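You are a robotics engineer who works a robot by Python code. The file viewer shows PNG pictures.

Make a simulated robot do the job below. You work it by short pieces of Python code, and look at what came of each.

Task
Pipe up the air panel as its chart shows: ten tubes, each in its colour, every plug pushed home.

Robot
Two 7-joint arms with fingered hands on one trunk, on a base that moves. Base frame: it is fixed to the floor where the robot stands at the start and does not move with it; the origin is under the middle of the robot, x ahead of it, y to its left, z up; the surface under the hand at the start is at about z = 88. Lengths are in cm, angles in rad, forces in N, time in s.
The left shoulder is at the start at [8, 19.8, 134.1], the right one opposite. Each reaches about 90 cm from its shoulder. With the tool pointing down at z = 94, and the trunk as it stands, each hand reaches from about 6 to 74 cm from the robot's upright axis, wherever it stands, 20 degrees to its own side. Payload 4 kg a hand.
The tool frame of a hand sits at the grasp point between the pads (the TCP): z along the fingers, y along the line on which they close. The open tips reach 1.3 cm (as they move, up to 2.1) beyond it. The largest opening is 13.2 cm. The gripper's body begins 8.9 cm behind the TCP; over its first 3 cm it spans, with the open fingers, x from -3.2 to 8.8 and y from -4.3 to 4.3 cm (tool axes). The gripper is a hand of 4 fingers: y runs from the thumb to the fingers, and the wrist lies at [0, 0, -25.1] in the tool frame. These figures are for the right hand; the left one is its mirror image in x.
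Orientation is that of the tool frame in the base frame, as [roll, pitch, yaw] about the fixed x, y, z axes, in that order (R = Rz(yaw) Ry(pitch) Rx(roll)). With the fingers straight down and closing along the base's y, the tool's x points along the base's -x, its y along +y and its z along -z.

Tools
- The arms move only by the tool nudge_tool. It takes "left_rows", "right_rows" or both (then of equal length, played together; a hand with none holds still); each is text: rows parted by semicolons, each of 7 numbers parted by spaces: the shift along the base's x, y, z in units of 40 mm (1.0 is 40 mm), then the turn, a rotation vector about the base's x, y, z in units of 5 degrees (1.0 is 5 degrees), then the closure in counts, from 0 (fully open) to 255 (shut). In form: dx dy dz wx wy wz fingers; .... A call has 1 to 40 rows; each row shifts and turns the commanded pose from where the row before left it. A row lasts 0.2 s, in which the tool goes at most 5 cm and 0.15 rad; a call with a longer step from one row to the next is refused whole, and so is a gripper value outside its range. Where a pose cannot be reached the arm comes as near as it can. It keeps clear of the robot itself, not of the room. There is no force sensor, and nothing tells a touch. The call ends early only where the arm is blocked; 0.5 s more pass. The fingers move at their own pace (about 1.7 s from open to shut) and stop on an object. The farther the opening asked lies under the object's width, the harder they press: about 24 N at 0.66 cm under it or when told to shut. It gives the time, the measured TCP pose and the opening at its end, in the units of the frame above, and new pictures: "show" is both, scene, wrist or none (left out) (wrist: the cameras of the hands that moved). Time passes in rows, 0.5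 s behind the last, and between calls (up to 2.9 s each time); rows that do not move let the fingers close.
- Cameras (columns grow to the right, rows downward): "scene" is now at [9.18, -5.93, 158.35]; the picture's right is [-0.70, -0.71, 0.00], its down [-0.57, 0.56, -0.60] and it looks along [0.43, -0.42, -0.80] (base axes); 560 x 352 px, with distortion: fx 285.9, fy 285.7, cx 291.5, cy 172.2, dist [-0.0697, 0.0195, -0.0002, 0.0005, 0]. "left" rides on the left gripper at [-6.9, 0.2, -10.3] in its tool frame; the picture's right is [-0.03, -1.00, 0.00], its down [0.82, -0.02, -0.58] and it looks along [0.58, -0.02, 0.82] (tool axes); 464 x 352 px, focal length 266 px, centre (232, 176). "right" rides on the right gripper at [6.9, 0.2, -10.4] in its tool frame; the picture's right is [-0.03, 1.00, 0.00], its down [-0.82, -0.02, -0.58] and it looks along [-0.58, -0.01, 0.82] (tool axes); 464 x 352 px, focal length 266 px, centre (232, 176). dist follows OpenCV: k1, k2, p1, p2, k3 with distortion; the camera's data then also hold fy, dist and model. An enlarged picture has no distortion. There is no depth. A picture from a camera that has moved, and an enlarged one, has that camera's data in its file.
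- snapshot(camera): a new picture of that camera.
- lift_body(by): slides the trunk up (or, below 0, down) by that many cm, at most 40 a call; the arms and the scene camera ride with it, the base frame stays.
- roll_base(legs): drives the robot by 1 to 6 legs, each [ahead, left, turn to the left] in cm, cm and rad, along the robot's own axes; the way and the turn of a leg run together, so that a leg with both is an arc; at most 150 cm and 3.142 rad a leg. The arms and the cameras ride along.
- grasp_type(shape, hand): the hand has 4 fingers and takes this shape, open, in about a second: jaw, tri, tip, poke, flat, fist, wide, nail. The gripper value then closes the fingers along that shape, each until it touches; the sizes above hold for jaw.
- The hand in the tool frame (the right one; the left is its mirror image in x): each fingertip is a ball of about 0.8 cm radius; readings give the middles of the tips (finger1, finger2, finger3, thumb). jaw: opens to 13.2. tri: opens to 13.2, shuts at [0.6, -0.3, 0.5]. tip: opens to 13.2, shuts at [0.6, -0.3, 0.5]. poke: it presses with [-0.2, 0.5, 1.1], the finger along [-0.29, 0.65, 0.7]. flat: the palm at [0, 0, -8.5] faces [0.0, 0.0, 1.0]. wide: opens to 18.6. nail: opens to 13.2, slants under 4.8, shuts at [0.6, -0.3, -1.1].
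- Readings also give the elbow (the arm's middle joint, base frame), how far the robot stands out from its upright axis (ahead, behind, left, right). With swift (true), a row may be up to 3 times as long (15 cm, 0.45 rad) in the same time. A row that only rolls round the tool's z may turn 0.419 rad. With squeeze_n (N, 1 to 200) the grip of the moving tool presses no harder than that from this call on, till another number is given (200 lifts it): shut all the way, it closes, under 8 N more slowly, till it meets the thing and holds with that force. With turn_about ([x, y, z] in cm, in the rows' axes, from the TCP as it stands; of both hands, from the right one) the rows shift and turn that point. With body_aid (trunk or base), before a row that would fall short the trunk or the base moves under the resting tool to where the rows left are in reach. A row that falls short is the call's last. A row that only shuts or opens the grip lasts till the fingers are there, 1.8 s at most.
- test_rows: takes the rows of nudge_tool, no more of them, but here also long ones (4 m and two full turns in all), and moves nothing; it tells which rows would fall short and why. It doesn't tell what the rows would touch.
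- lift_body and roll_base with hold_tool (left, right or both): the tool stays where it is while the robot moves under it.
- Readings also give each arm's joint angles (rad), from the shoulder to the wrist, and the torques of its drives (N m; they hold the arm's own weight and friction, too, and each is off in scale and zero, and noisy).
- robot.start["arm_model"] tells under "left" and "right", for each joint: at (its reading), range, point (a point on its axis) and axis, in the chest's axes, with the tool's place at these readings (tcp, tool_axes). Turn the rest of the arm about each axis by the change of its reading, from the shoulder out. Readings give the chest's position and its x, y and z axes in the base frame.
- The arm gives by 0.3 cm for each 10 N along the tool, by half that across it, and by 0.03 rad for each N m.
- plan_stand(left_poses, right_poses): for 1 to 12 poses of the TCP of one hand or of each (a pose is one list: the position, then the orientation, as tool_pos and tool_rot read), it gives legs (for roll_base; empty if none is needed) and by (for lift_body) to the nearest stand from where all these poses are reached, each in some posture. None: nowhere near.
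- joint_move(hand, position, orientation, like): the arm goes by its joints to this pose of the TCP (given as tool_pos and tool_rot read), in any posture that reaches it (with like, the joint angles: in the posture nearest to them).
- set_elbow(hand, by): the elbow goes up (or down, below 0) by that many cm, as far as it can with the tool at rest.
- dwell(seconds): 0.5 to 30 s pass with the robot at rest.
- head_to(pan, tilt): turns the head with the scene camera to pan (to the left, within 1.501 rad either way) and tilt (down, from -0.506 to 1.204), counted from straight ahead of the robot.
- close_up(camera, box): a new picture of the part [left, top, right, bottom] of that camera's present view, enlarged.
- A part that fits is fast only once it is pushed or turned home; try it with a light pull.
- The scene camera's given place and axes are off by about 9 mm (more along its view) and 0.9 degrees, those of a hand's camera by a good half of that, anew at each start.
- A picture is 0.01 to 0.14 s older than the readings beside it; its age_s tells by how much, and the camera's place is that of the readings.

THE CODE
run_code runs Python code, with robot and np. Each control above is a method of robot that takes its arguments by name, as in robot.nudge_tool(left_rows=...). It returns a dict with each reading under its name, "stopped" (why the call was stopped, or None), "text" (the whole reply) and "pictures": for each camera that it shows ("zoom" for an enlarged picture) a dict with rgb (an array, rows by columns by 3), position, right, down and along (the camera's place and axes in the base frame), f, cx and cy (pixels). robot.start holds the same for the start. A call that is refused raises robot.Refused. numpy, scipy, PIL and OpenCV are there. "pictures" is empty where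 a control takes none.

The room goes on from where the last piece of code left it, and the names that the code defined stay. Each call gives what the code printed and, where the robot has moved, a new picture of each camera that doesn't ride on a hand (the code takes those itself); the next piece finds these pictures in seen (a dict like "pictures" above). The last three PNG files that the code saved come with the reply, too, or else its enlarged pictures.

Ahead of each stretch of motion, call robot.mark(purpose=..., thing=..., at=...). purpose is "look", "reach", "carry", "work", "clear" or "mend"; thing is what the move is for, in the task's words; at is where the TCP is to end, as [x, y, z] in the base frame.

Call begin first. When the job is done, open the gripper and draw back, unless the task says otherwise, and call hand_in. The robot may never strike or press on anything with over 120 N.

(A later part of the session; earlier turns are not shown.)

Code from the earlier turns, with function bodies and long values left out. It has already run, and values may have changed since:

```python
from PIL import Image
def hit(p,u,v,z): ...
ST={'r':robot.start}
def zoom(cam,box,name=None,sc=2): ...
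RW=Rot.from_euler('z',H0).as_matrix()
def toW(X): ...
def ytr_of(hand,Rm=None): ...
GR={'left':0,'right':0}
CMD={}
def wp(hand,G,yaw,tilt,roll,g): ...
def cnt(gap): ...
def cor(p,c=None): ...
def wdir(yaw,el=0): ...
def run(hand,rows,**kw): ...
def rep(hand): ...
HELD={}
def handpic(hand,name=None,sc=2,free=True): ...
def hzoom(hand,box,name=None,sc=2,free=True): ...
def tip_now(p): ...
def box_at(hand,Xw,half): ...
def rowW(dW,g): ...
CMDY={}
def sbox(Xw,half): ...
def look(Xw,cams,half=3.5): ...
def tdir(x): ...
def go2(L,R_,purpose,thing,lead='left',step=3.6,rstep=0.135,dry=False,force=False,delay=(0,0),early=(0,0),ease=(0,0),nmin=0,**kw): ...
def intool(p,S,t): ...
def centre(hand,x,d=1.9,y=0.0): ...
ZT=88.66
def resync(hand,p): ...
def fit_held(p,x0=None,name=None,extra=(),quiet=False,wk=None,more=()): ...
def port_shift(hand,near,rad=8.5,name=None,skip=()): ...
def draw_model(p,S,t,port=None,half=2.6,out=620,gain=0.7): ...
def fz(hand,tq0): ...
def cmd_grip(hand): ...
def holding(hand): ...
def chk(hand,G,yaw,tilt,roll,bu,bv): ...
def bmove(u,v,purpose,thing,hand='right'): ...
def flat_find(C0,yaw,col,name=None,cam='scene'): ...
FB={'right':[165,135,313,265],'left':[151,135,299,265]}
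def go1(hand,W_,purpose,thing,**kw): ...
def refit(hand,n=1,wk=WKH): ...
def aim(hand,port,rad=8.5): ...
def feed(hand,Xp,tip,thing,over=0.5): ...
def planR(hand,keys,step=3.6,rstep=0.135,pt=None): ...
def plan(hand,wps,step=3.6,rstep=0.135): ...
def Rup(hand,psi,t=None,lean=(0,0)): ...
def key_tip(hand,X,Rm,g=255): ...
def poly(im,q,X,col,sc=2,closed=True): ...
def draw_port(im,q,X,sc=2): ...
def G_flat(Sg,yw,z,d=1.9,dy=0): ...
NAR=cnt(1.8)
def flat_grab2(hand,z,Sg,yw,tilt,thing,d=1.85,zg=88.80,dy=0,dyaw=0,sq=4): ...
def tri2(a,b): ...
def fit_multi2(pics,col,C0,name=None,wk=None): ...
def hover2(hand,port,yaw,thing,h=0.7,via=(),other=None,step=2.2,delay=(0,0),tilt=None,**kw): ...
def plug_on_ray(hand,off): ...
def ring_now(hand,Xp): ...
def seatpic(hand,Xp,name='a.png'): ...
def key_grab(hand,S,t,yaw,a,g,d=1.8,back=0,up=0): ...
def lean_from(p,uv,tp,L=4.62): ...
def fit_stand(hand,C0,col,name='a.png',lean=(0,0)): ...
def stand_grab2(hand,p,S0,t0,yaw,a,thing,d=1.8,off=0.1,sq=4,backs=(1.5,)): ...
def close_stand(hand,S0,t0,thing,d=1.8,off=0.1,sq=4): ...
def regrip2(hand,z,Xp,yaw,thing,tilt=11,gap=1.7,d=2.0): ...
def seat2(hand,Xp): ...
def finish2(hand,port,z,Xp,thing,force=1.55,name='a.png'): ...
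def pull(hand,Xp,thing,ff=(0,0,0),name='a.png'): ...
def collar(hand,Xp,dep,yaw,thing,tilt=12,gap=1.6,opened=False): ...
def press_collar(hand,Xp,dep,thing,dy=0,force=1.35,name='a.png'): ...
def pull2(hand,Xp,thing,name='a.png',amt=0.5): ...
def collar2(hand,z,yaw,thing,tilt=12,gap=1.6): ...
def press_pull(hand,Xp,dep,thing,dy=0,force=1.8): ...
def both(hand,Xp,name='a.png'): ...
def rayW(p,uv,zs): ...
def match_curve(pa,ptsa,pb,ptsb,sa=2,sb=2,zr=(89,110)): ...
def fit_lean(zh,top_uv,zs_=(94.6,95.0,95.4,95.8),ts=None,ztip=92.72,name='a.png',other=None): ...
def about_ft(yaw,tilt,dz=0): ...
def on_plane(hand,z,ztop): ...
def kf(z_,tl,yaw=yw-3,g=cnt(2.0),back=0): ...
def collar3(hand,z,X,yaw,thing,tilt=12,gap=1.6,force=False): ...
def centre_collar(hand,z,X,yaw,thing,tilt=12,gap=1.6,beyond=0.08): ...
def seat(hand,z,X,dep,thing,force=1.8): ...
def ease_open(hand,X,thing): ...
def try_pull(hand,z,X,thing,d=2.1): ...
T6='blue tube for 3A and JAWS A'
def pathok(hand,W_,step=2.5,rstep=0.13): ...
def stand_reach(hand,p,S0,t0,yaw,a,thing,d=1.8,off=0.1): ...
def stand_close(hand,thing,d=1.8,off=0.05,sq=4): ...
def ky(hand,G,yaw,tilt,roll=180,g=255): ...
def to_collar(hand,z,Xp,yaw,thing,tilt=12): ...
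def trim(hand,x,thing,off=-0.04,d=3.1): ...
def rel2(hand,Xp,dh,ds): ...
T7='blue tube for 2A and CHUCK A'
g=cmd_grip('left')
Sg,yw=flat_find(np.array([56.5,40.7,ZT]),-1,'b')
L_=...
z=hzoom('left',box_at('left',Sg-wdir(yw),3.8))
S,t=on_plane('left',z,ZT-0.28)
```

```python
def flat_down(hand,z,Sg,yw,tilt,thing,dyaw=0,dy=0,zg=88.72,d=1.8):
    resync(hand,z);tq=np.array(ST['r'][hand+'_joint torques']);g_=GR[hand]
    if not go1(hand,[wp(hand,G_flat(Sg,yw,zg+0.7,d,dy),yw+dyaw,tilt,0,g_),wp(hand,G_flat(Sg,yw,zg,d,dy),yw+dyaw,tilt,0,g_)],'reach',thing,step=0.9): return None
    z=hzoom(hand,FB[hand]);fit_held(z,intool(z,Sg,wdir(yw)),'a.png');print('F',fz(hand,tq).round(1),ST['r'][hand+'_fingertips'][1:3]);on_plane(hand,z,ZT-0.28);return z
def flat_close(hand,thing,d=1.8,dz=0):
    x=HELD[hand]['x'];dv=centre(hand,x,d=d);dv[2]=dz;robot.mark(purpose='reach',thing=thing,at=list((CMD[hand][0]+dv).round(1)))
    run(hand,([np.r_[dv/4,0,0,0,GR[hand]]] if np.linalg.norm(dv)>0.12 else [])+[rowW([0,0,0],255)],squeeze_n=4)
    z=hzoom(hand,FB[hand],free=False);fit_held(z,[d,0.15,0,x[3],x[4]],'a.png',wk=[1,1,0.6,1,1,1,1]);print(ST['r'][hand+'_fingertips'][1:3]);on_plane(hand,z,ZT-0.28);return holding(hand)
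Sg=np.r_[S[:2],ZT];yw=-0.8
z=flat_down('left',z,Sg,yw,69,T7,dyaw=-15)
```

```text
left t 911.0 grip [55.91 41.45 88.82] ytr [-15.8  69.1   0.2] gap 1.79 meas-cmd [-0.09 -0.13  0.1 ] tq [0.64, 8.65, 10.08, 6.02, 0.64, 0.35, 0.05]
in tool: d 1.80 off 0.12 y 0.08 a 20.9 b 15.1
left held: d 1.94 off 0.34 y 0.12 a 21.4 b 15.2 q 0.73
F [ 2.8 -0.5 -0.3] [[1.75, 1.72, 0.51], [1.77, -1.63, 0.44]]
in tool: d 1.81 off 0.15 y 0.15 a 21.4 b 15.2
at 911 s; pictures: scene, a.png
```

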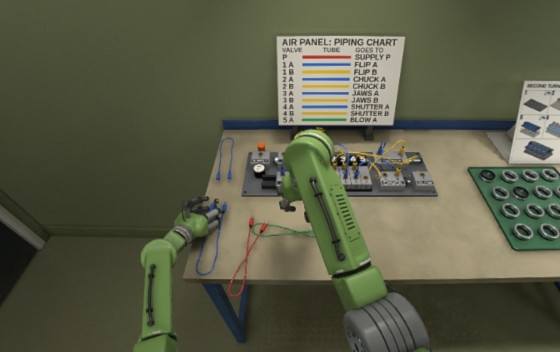

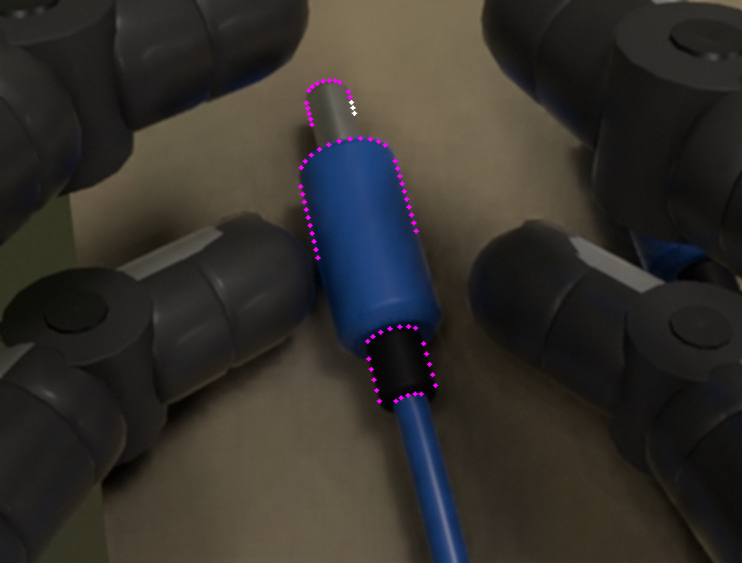

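```python
print(flat_close('left',T7,dz=-0.12));rep('left')
```

```text
left held: d 1.95 off 0.35 y -0.09 a 21.4 b 9.4 q 0.75
[[1.78, 1.05, 0.53], [1.86, -1.33, 0.48]]
in tool: d 1.80 off 0.13 y -0.07 a 21.4 b 9.4
True
left t 912.5 grip [55.97 41.53 88.81] ytr [-16.   69.2   0.1] gap 0.28 meas-cmd [-0.08 -0.19  0.21] tq [0.47, 7.52, 7.72, 4.39, 0.3, 0.28, 0.01]
at 912 s; pictures: scene, a.png
```

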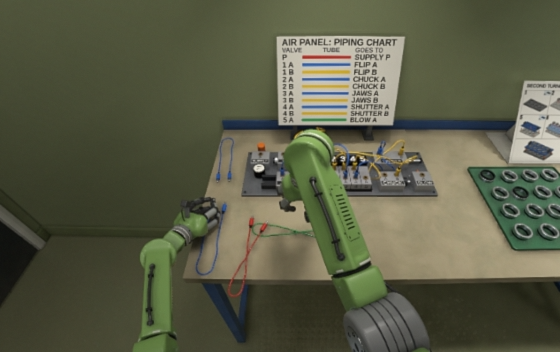

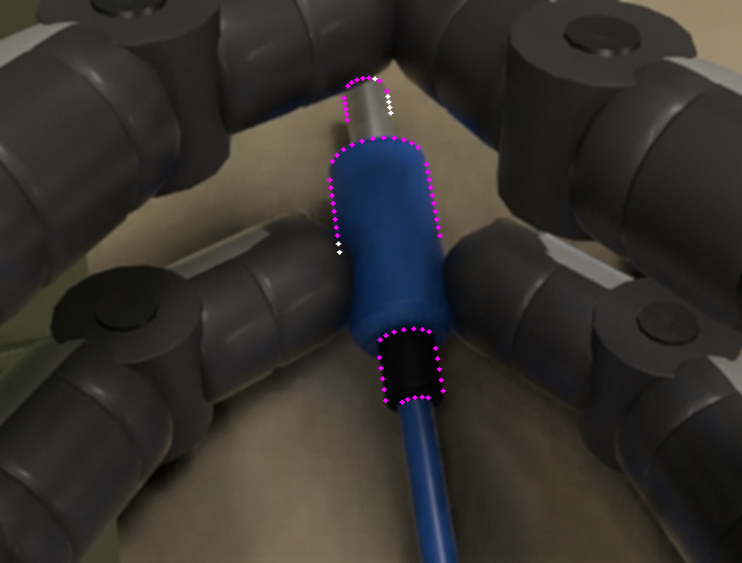

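```python
g=cmd_grip('left')
L_=[wp('left',g+[0,-0.3,3],-17,71,0,255),wp('left',np.array([54,38,110.]),-42,98,2,255),wp('left',np.array([52,31,138.]),-72,137,5,255)]
print(pathok('left',L_))
r=go2(L_,None,'carry',T7,lead='left',step=3.0,ease=(1,0))
zs=zoom('scene',sbox(np.array([52,33,95.]),18),'a.png',2);z=refit('left');print(ST['r']['left_fingertips'][1:3])
```

```text
(False, 22, 'Dmax 52 outmin 7.6 bend 81')
left t 918.6 grip [ 52.23  30.87 137.93] ytr [-71.9 136.9   5. ] gap 0.26 meas-cmd [ 0.22 -0.13 -0.07] tq [0.57, 16.13, 11.18, 4.88, 0.97, 0.43, 0.04]
left held: d 1.88 off 0.23 y -0.06 a 23.2 b 6.1 q 0.73
[[1.8, 1.26, 0.5], [1.86, -1.33, 0.48]]
at 921 s; pictures: scene, a.png
```

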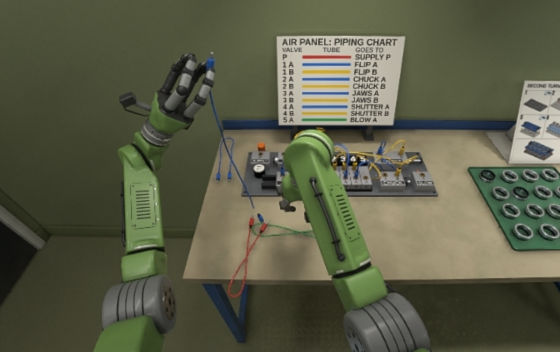

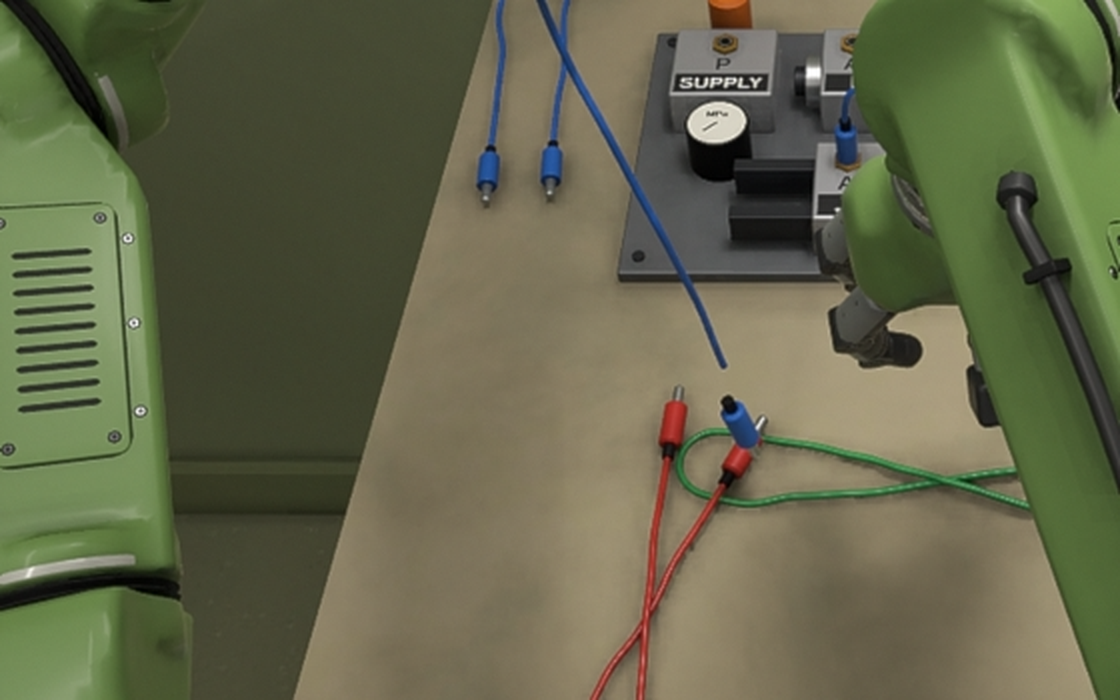

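```python
ims=[]
for i in range(3):
    zz=zoom('scene',sbox(np.array([50,27,93.]),7));ims.append(np.asarray(zz['rgb'])[:,100:460]);print(zz.get('age_s'))
Image.fromarray(np.hstack(ims)).save('a.png');handpic('right','b.png',2);
```

```text
0.103
0.104
0.112
at 928 s; pictures: a.png, b.png
```

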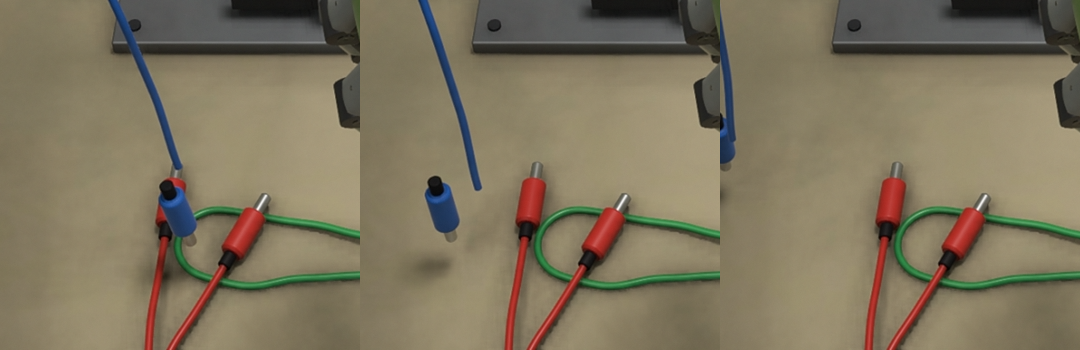

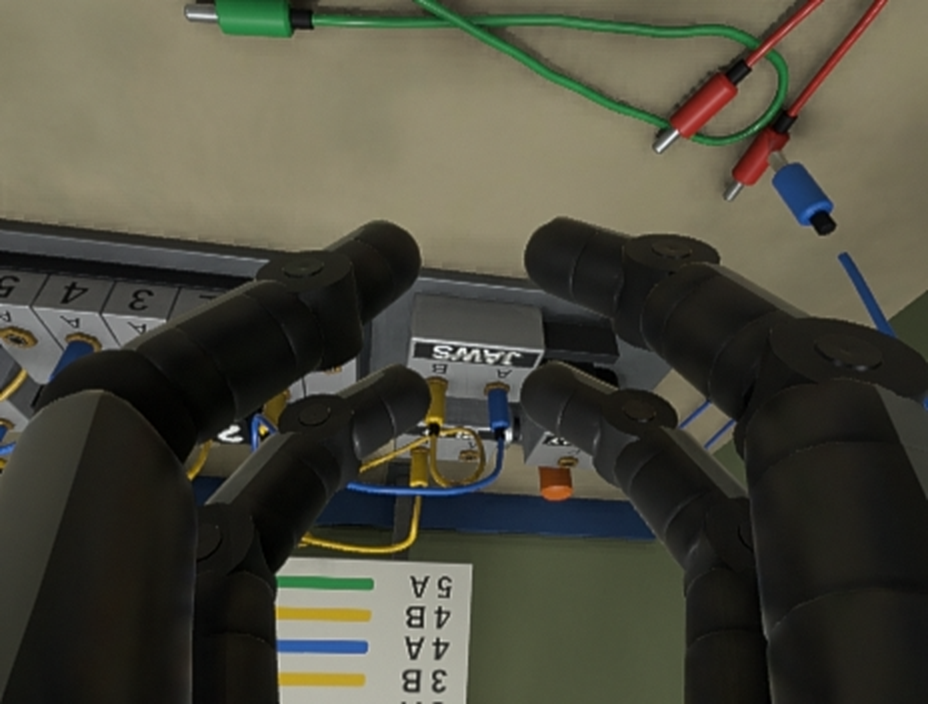

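```python
for bu in (-7,-6): print(chk('left',[65.6,1.2,96],-30,12,180,bu,-8),chk('right',[66.7,-15.7,96],-25,12,180,bu,-8))
bmove(-6.5,-8,'carry',T7,hand='left');g=cmd_grip('left');print(g)
r=go1('left',[wp('left',np.array([55,g[1]-1,134.3]),-72,134,5,255)],'carry',T7,step=0.6)
zs=zoom('scene',sbox(np.array([54,6,92.]),13),'a.png',2)
```

```text
(False, array([ 61.,  29.,  36.,  17., 124.,  73.])) (False, array([ 63.,  31.,  38.,  12., 123.,  76.]))
(False, array([ 60.,  28.,  35.,  17., 124.,  73.])) (False, array([ 62.,  30.,  37.,  12., 124.,  76.]))
base [ -6.32  -8.34 135.79] [-5.6, -28.14, -0.422]
[ 55.67   6.41 138.02]
left t 935.7 grip [ 55.13   5.46 134.34] ytr [-72.  133.9   5.2] gap 0.26 meas-cmd [0.13 0.06 0.04] tq [0.19, 15.12, 11.32, 5.44, 1.04, 0.45, -0.07]
at 937 s; pictures: scene, a.png
```

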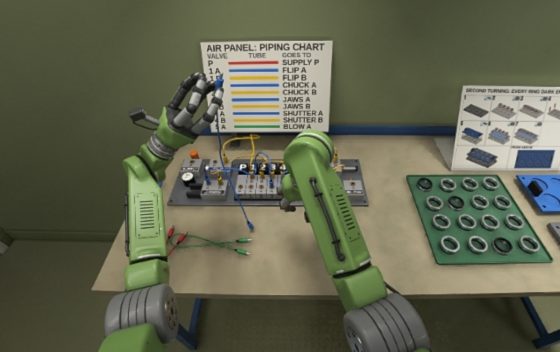

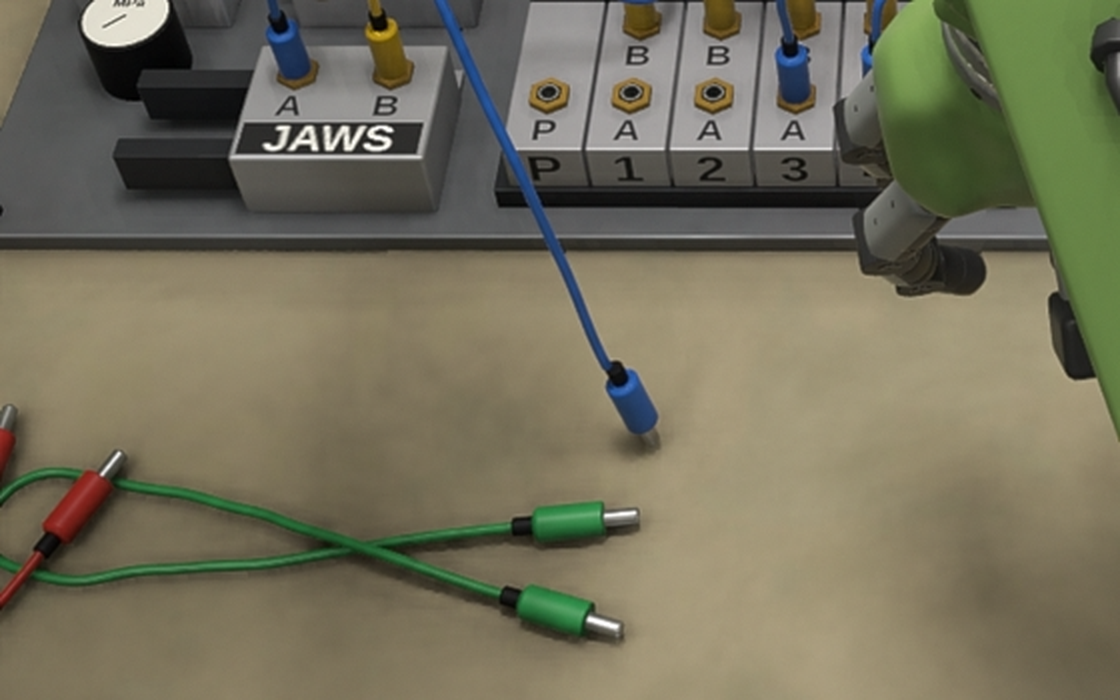

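```python
C0=toW(hit(cor(zs),632/2,402/2,90.5));print(C0)
G=np.r_[C0[:2],92.2]-4.2*wdir(50);print(cmd_grip('right'))
R_=[ky('right',(G+cmd_grip('right'))/2+[0,-1,0],32,17,180,cnt(2.1)),ky('right',G,50,14,180,cnt(2.1))]
r=go1('right',R_,'reach',T7,step=2.2)
z,S0,t0=fit_stand('right',C0,'b',lean=(0,-0.2));zz=look(S0+[0,0,1],['scene'],2.5)[0];Image.fromarray(draw_model(zz,S0,t0,None,half=3,out=500)).save('b.png')
```

```text
[52.41  3.54 90.5 ]
[ 52.92 -10.35 103.98]
right t 939.3 grip [49.69  0.45 92.27] ytr [ 50.1  14.  179.6] gap 2.13 meas-cmd [-0.03  0.13  0.07] tq [-0.11, 15.65, 12.44, 6.23, 0.15, 0.27, -0.02]
shoulder [52.33  3.41 89.37] axis [-0.06 -0.27 -0.96] lean 16 q 0.91
at 939 s; pictures: scene, a.png, b.png
```

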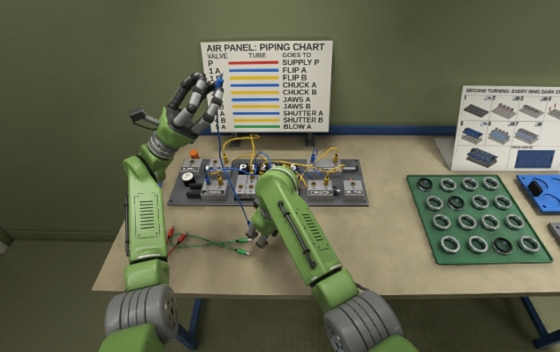

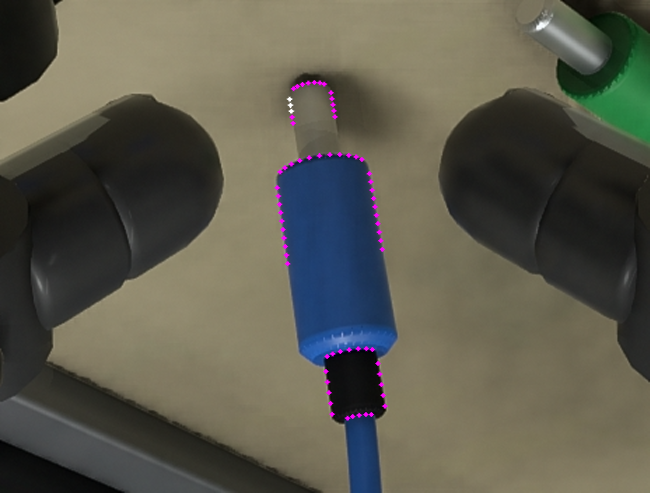

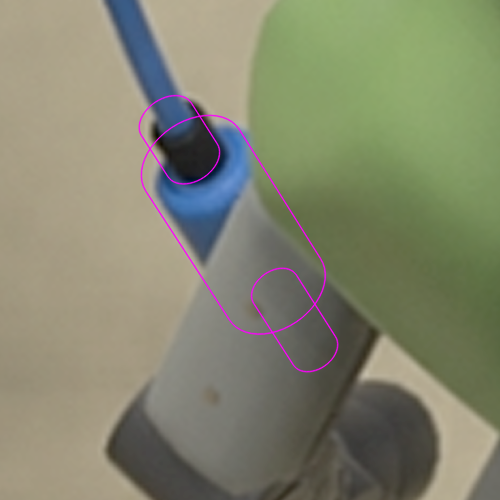

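```python
z=stand_reach('right',z,S0,t0,50,17,T7);x=HELD['right']['x']
if z is not None and HELD['right']['q']>0.6 and abs(x[1])<0.6 and abs(x[2])<0.5: print(stand_close('right',T7,off=0.05))
```

```text
right t 941.8 grip [52.62  3.76 90.97] ytr [-23.5   8.1 253.9] gap 2.13 meas-cmd [ 0.24 -0.06 -0.13] tq [-0.14, 19.25, 12.77, 6.27, -0.13, 0.08, -0.03]
in tool: d 1.63 off -0.04 y 0.21 a 16.9 b 0.1
right held: d 1.72 off -0.02 y 0.20 a 16.5 b 0.3 q 0.92
in tool: d 1.67 off -0.08 y 0.20 a 16.5 b 0.3
right held: d 1.98 off 0.15 y 0.00 a 16.7 b -0.0 q 0.84
[[-1.81, 1.29, 0.52], [-1.84, -1.16, 0.54]]
in tool: d 1.93 off 0.09 y 0.00 a 16.7 b -0.0
True
at 943 s; pictures: scene, a.png
```

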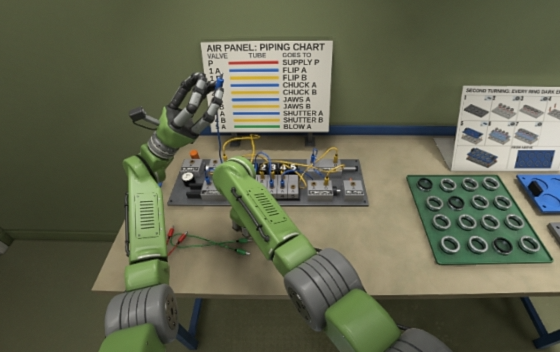

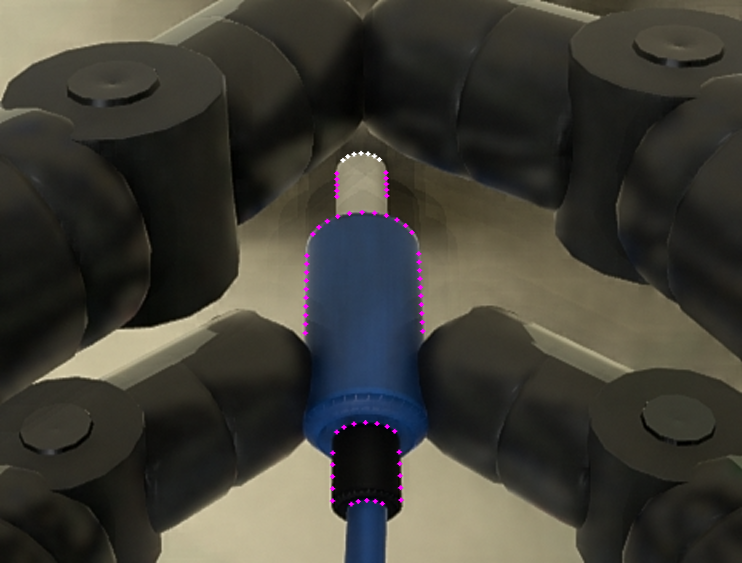

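```python
g=cmd_grip('right')
R_=[(g+[0,-0.5,3.5],CMD['right'][1],255),ky('right',[57,-7,101],30,15),ky('right',[64,-18,106],0,18)]
L_=[wp('left',np.array([54,6,123.]),-68,105,35,255),wp('left',np.array([54,7,113.]),-48,65,115,255),wp('left',np.array([56,4,103.]),-20,23,180,255)]
print(pathok('right',R_),pathok('left',L_))
r=go2(L_,R_,'carry',T7,lead='left',step=3.0,early=(0,8))
zs=zoom('scene',sbox(np.array([62,-6,102.]),22),'a.png',2);handpic('right','b.png',2);handpic('left','c.png',2);
```

```text
(False, 14, 'Dmax 59 outmin 21.9 bend 93') (False, 29, 'Dmax 52 outmin 10.5 bend 96')
rows 28 hand gap [ 4.  1.  4.  9. 12. 15. 18. 18. 17. 16. 16.] min 0.7 tcp dist [42. 33. 26. 24. 23. 25. 27. 26. 25. 24. 24.]
left False D,out,ex,ey,ez,bend
 [[ 52.  18.  25.  25. 113.  82.]
 [ 48.  15.  22.  26. 111.  87.]
 [ 42.  12.  19.  24. 109.  84.]
 [ 38.  11.  18.  22. 108.  85.]
 [ 45.  17.  24.  18. 112.  96.]]
right False D,out,ex,ey,ez,bend
 [[ 59.  26.  29.   5. 121.  78.]
 [ 54.  22.  28.  10. 117.  92.]
 [ 52.  23.  30.  14. 117.  93.]
 [ 54.  25.  32.  15. 120.  91.]
 [ 54.  25.  32.  15. 120.  91.]]
at 943 s; pictures: a.png, b.png, c.png
```

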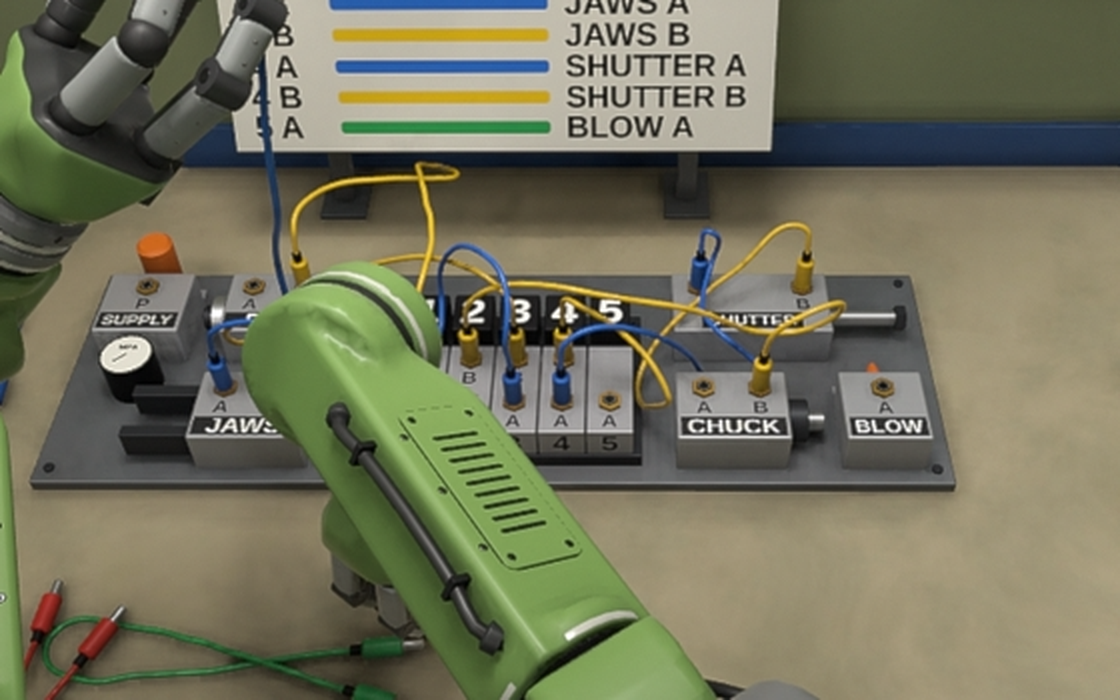

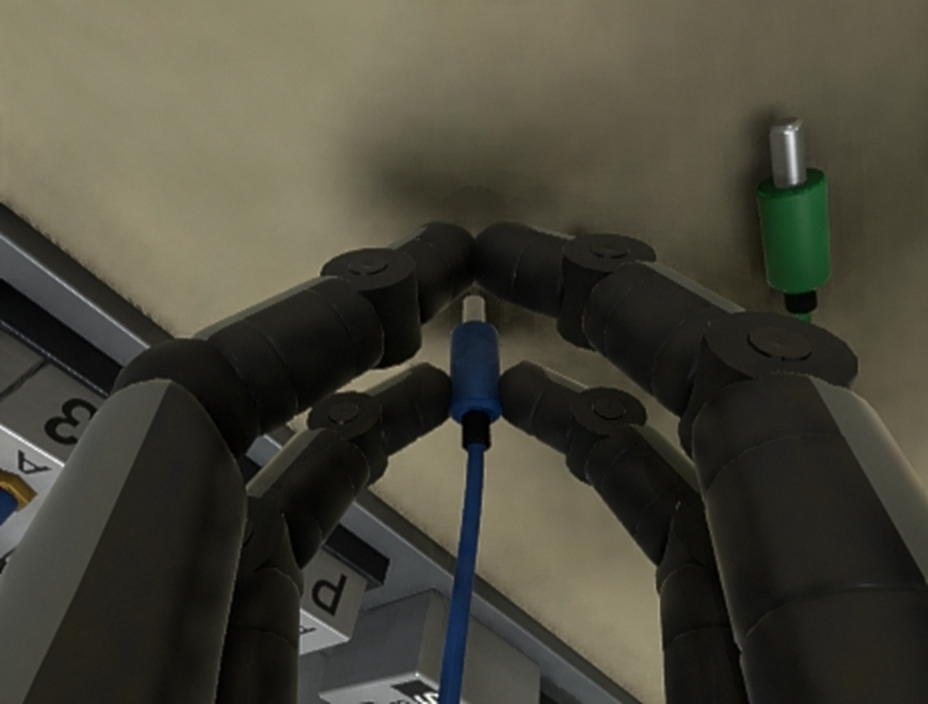

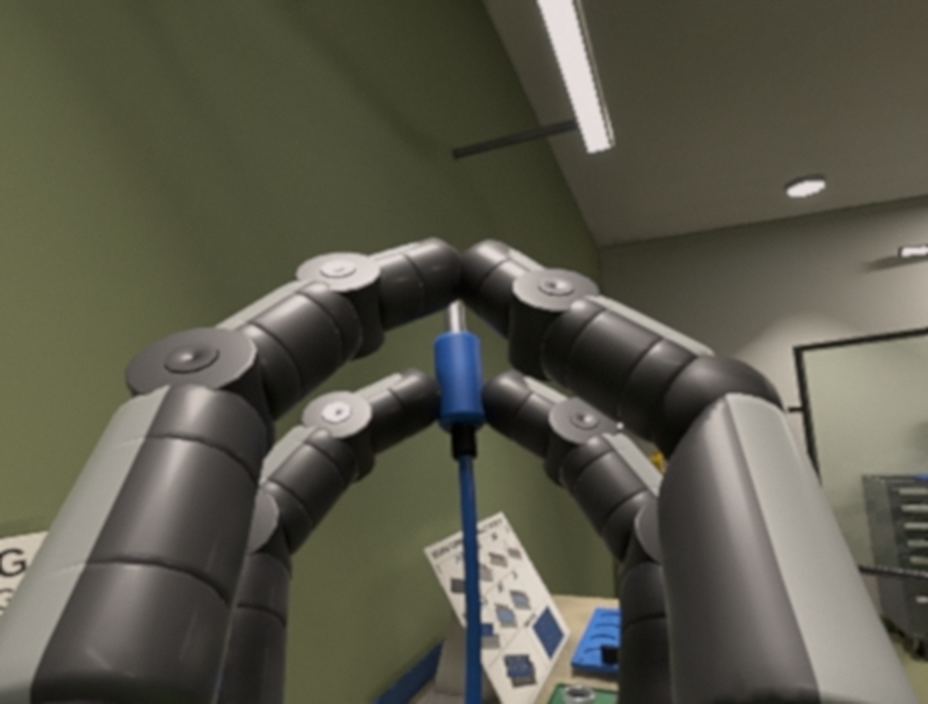

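```python
R_=[(g+[0,-2.0,3.0],CMD['right'][1],255),ky('right',[57,-8,101],30,15),ky('right',[64,-18,106],0,18)]
L_=[wp('left',np.array([54,8,124.]),-68,105,35,255),wp('left',np.array([54,8,113.]),-48,65,115,255),wp('left',np.array([56,4,103.]),-20,23,180,255)]
r=go2(L_,R_,'carry',T7,lead='left',step=3.0,early=(0,12),delay=(2,0))
zs=zoom('scene',sbox(np.array([62,-6,102.]),22),'a.png',2);handpic('right','b.png',2);handpic('left','c.png',2);
```

```text
left t 950.4 grip [ 56.02   3.97 102.91] ytr [-20.3  22.8 180.1] gap 0.26 meas-cmd [ 0.03 -0.02 -0.09] tq [0.46, 13.55, 10.55, 5.15, 0.25, 0.39, 0.02]
right t 950.4 grip [ 64.23 -17.87 105.84] ytr [  0.1  17.9 179.9] gap 0.26 meas-cmd [ 0.23  0.13 -0.16] tq [-0.3, 19.91, 13.05, 6.24, -0.08, 0.27, 0.02]
at 950 s; pictures: scene, a.png, b.png, c.png
```

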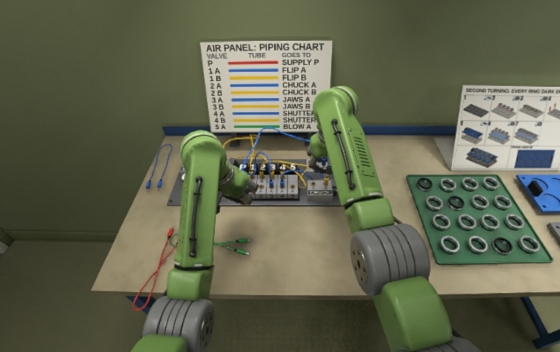

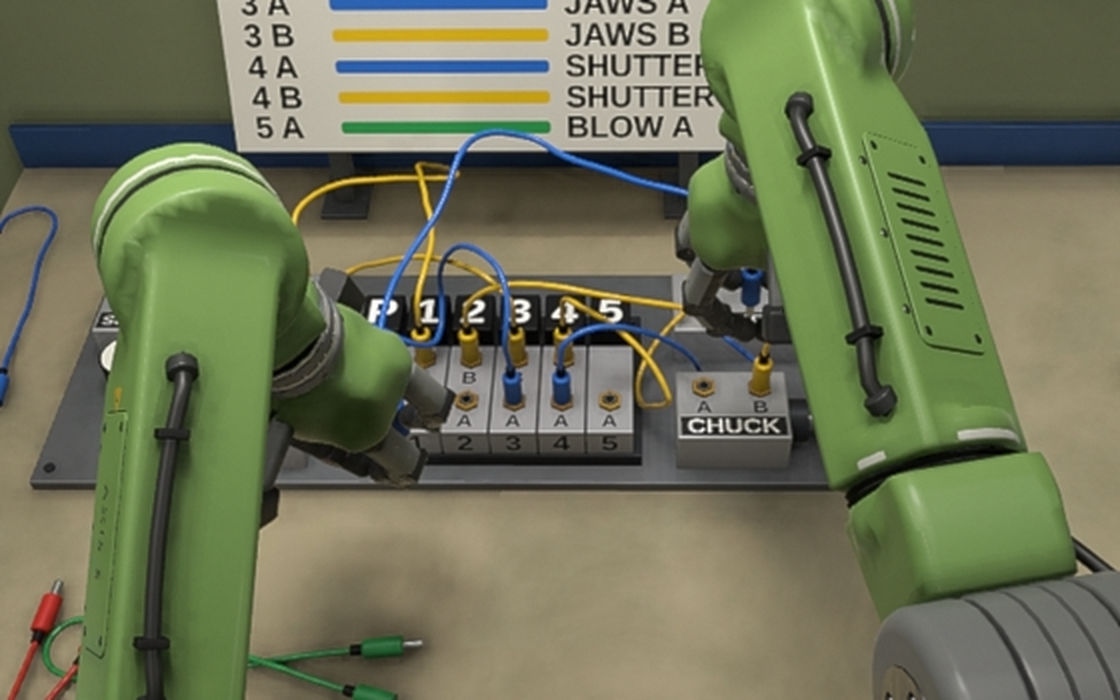

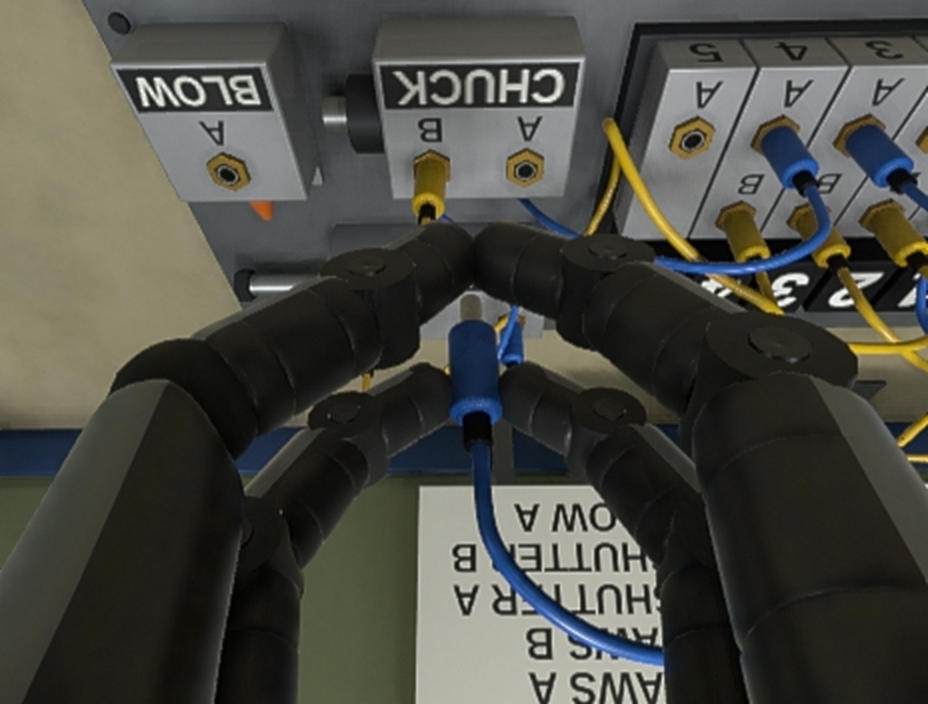

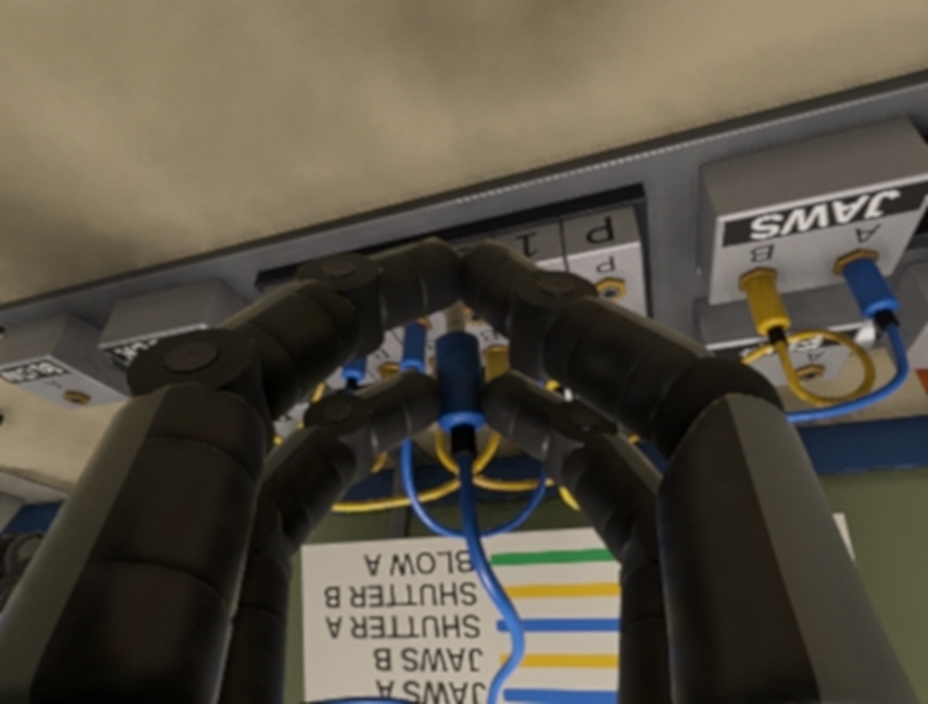

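```python
sh,pR=port_shift('right','CA',rad=14);print(sh)
z=refit('right');plug_on_ray('right',0.1)
r=hover2('right','CA',-25,T7,via=[[65.5,-16,101]])
Xp,tip,t,ok=aim('right','CA',rad=14);both('right',Xp,'a.png');handpic('right','b.png',2);print(ST['r']['right_fingertips'][1:3])
```

```text
[('5A', array([-0.17,  0.05])), ('CA', array([-0.19,  0.09])), ('BL', array([-0.21,  0.2 ]))]
[-0.19  0.1   0.  ]
right held: d 1.93 off 0.08 y 0.01 a 17.6 b -1.9 q 0.93
right t 952.7 grip [ 66.87 -15.59  97.1 ] ytr [-19.6  17.9 175.1] gap 0.26 meas-cmd [0.22 0.09 0.03] tq [0.23, 21.89, 12.59, 6.03, -0.22, 0.24, -0.03]
right held: d 2.03 off 0.22 y 0.01 a 17.4 b -1.7 q 0.78
[('5A', array([-0.1 , -0.01]))]
tip-port [ 0.35 -0.05  0.59] axis [ 0.01 -0.01 -1.  ] ports seen
[[-1.81, 1.29, 0.52], [-1.84, -1.16, 0.54]]
at 953 s; pictures: scene, a.png, b.png
```

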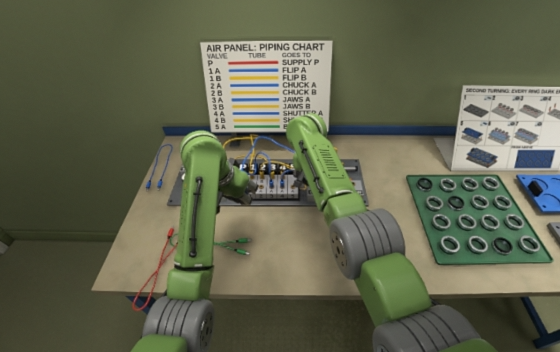

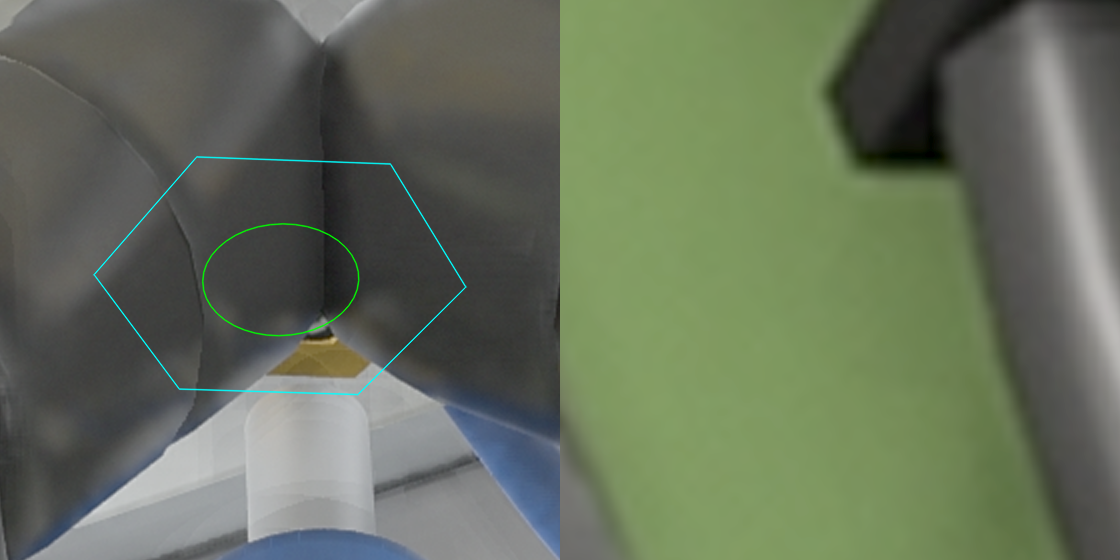

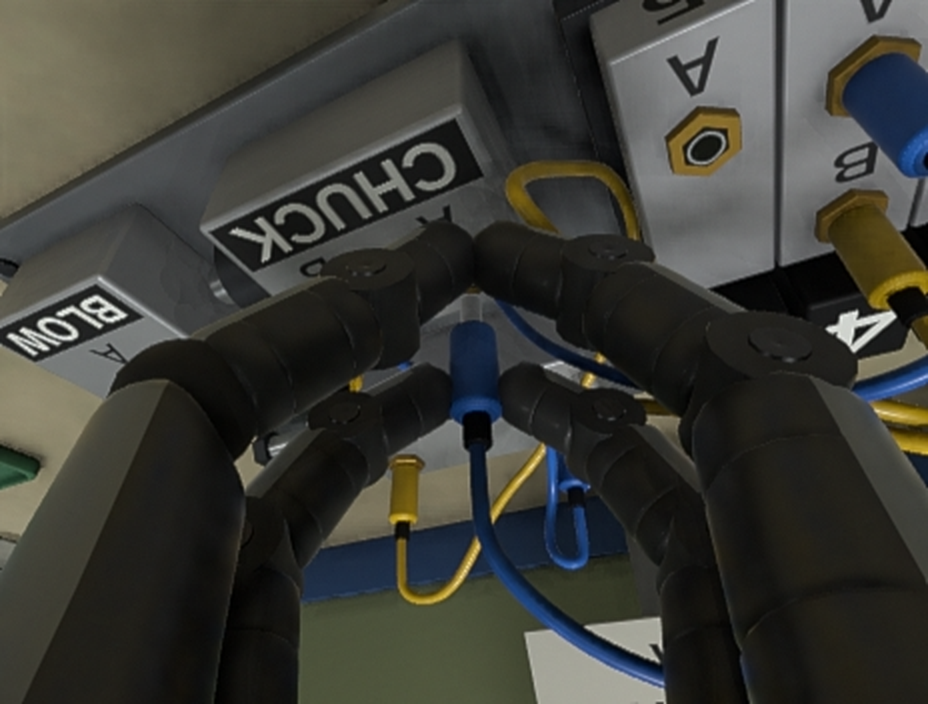

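```python
robot.mark(purpose='carry',thing=T7,at=list((CMD['right'][0]+RW@np.array([-0.3,0.05,-0.3])).round(1)))
run('right',[rowW([-0.3,0.05,-0.3],255)]);rep('right')
Xp,tip,t,ok=aim('right','CA',rad=14);both('right',Xp,'a.png');plug_on_ray('right',0.12);z=handpic('right');print(tip_now(z)[0]-Xp)
```

```text
right t 953.4 grip [ 66.57 -15.48  96.77] ytr [-19.2  18.  174.8] gap 0.26 meas-cmd [ 0.21  0.16 -0.  ] tq [-0.42, 20.34, 13.23, 6.44, -0.09, 0.13, -0.02]
right held: d 2.00 off 0.18 y 0.01 a 17.0 b -1.8 q 0.79
[('5A', array([-0.04,  0.16]))]
tip-port [ 0.07 -0.01  0.32] axis [ 0.01 -0.01 -1.  ] ports seen
[0.02 0.01 0.36]
at 953 s; pictures: scene, a.png
```

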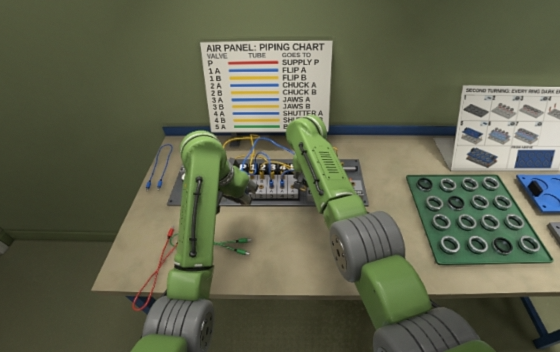

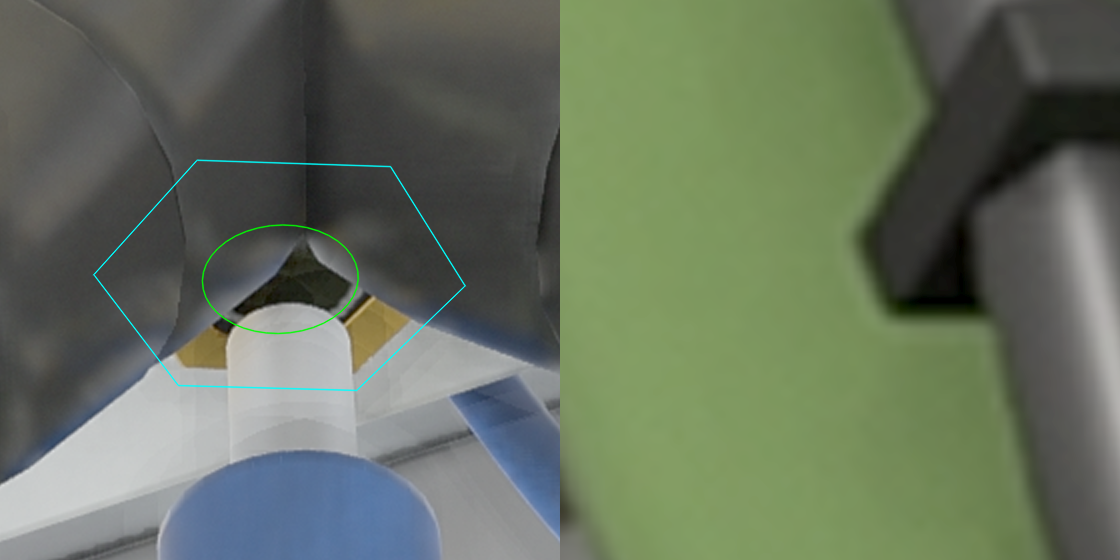

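```python
tip=tip_now(z)[0];Xp=Xp-0.09*wdir(-25)
z=feed('right',Xp,tip,T7,over=0.85);rep('right');print(ST['r']['right_fingertips'][1:3]);both('right',Xp,'a.png')
```

```text
right held: d 1.97 off 0.22 y 0.01 a 15.6 b -2.6 q 0.72
t 954.8 F [0.1 0.4 4. ] tip-port [ 0.21 -0.26 -0.59] axis [ 0.03 -0.03 -1.  ]
right t 954.8 grip [ 66.51 -15.67  95.84] ytr [-19.2  18.2 174.7] gap 0.26 meas-cmd [ 0.26 -0.06  0.28] tq [0.07, 18.11, 10.62, 5.0, 0.07, -0.09, -0.02]
[[-1.81, 1.29, 0.52], [-1.84, -1.18, 0.47]]
at 955 s; pictures: scene, a.png
```

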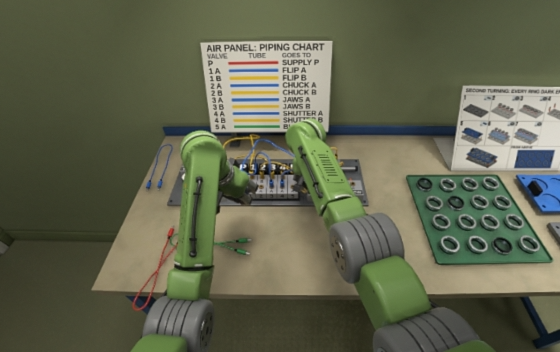

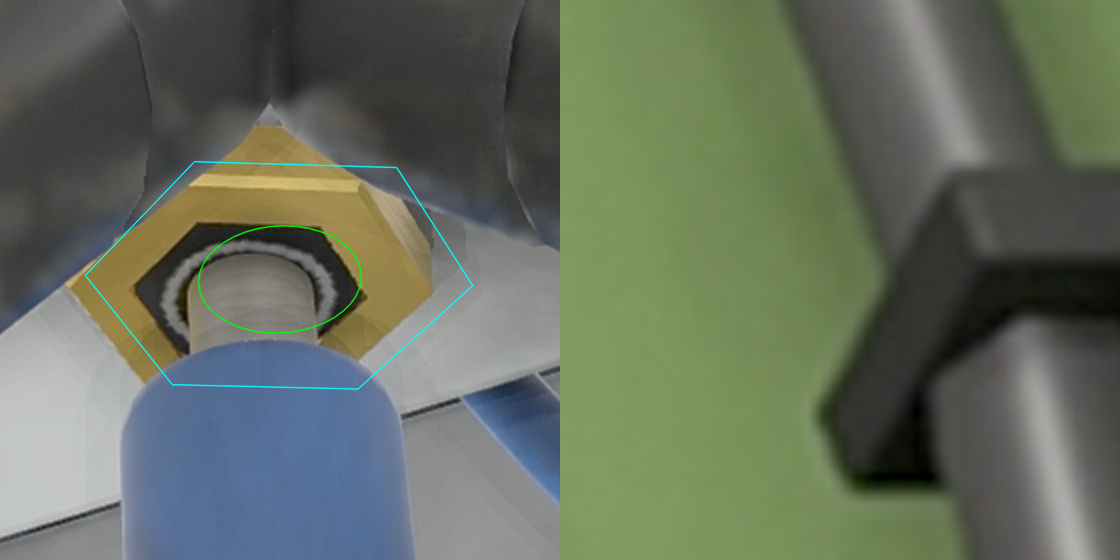

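```python
z_,X3,dep=to_collar('right',z,Xp,-25,T7,tilt=14)
```

```text
ring [ 0.05 -0.2   0.  ] 1.1
in tool: d 1.84 off 0.07 y 0.01 a 15.6 b -2.6
anchored by -0.20, depth 0.46
right t 957.5 grip [ 66.85 -15.63  97.04] ytr [-26.4  14.1 181.3] gap 1.56 meas-cmd [ 0.22  0.02 -0.03] tq [-0.4, 21.91, 13.69, 6.6, -0.05, 0.09, -0.03]
right held: d 3.33 off 0.02 y 0.16 a 13.1 b -3.9 q 0.76
ring [-0.01 -0.04  0.  ] 1.5
in tool: d 3.13 off -0.16 y 0.14 a 13.1 b -3.9
anchored by -0.27, depth 0.51
(array([ 66.66, -15.77,  92.62]), array([-0.01, -0.07, -1.  ]))
at 958 s; pictures: scene, c.png
```

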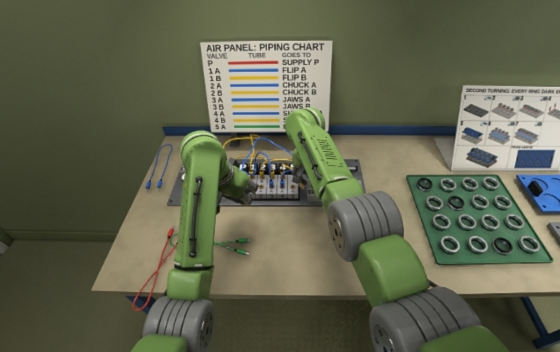

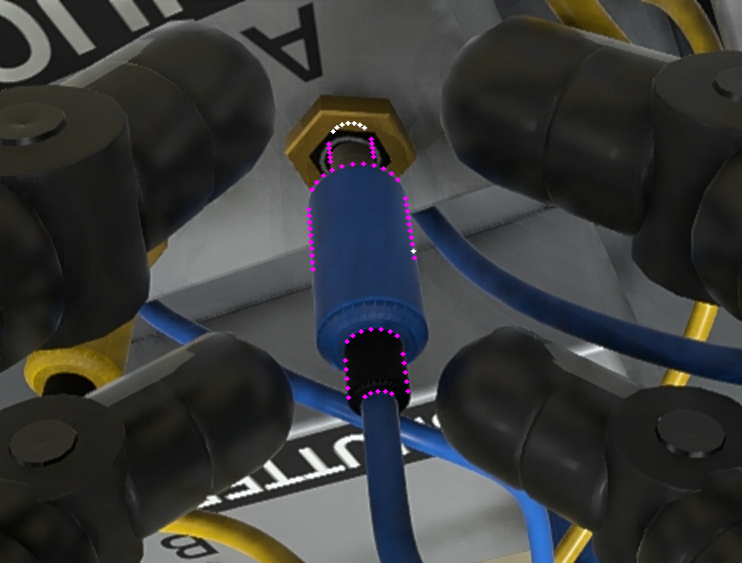

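```python
trim('right',[3.22,-0.09,-0.09,13/30],T7,off=-0.03)
ok=press_pull('right',X3,dep,T7,dy=0);print(ok)
```

```text
pressed: grip [ 67.09 -15.89  94.82] lag [ 0.42 -0.22  0.44] F [ 4.7 -2.7  8. ] tips [[-1.71, 1.02, 0.42], [-1.78, -0.88, 0.51]]
drop 2.11 (wanted 0.77)
False
at 962 s; pictures: scene, b.png
```

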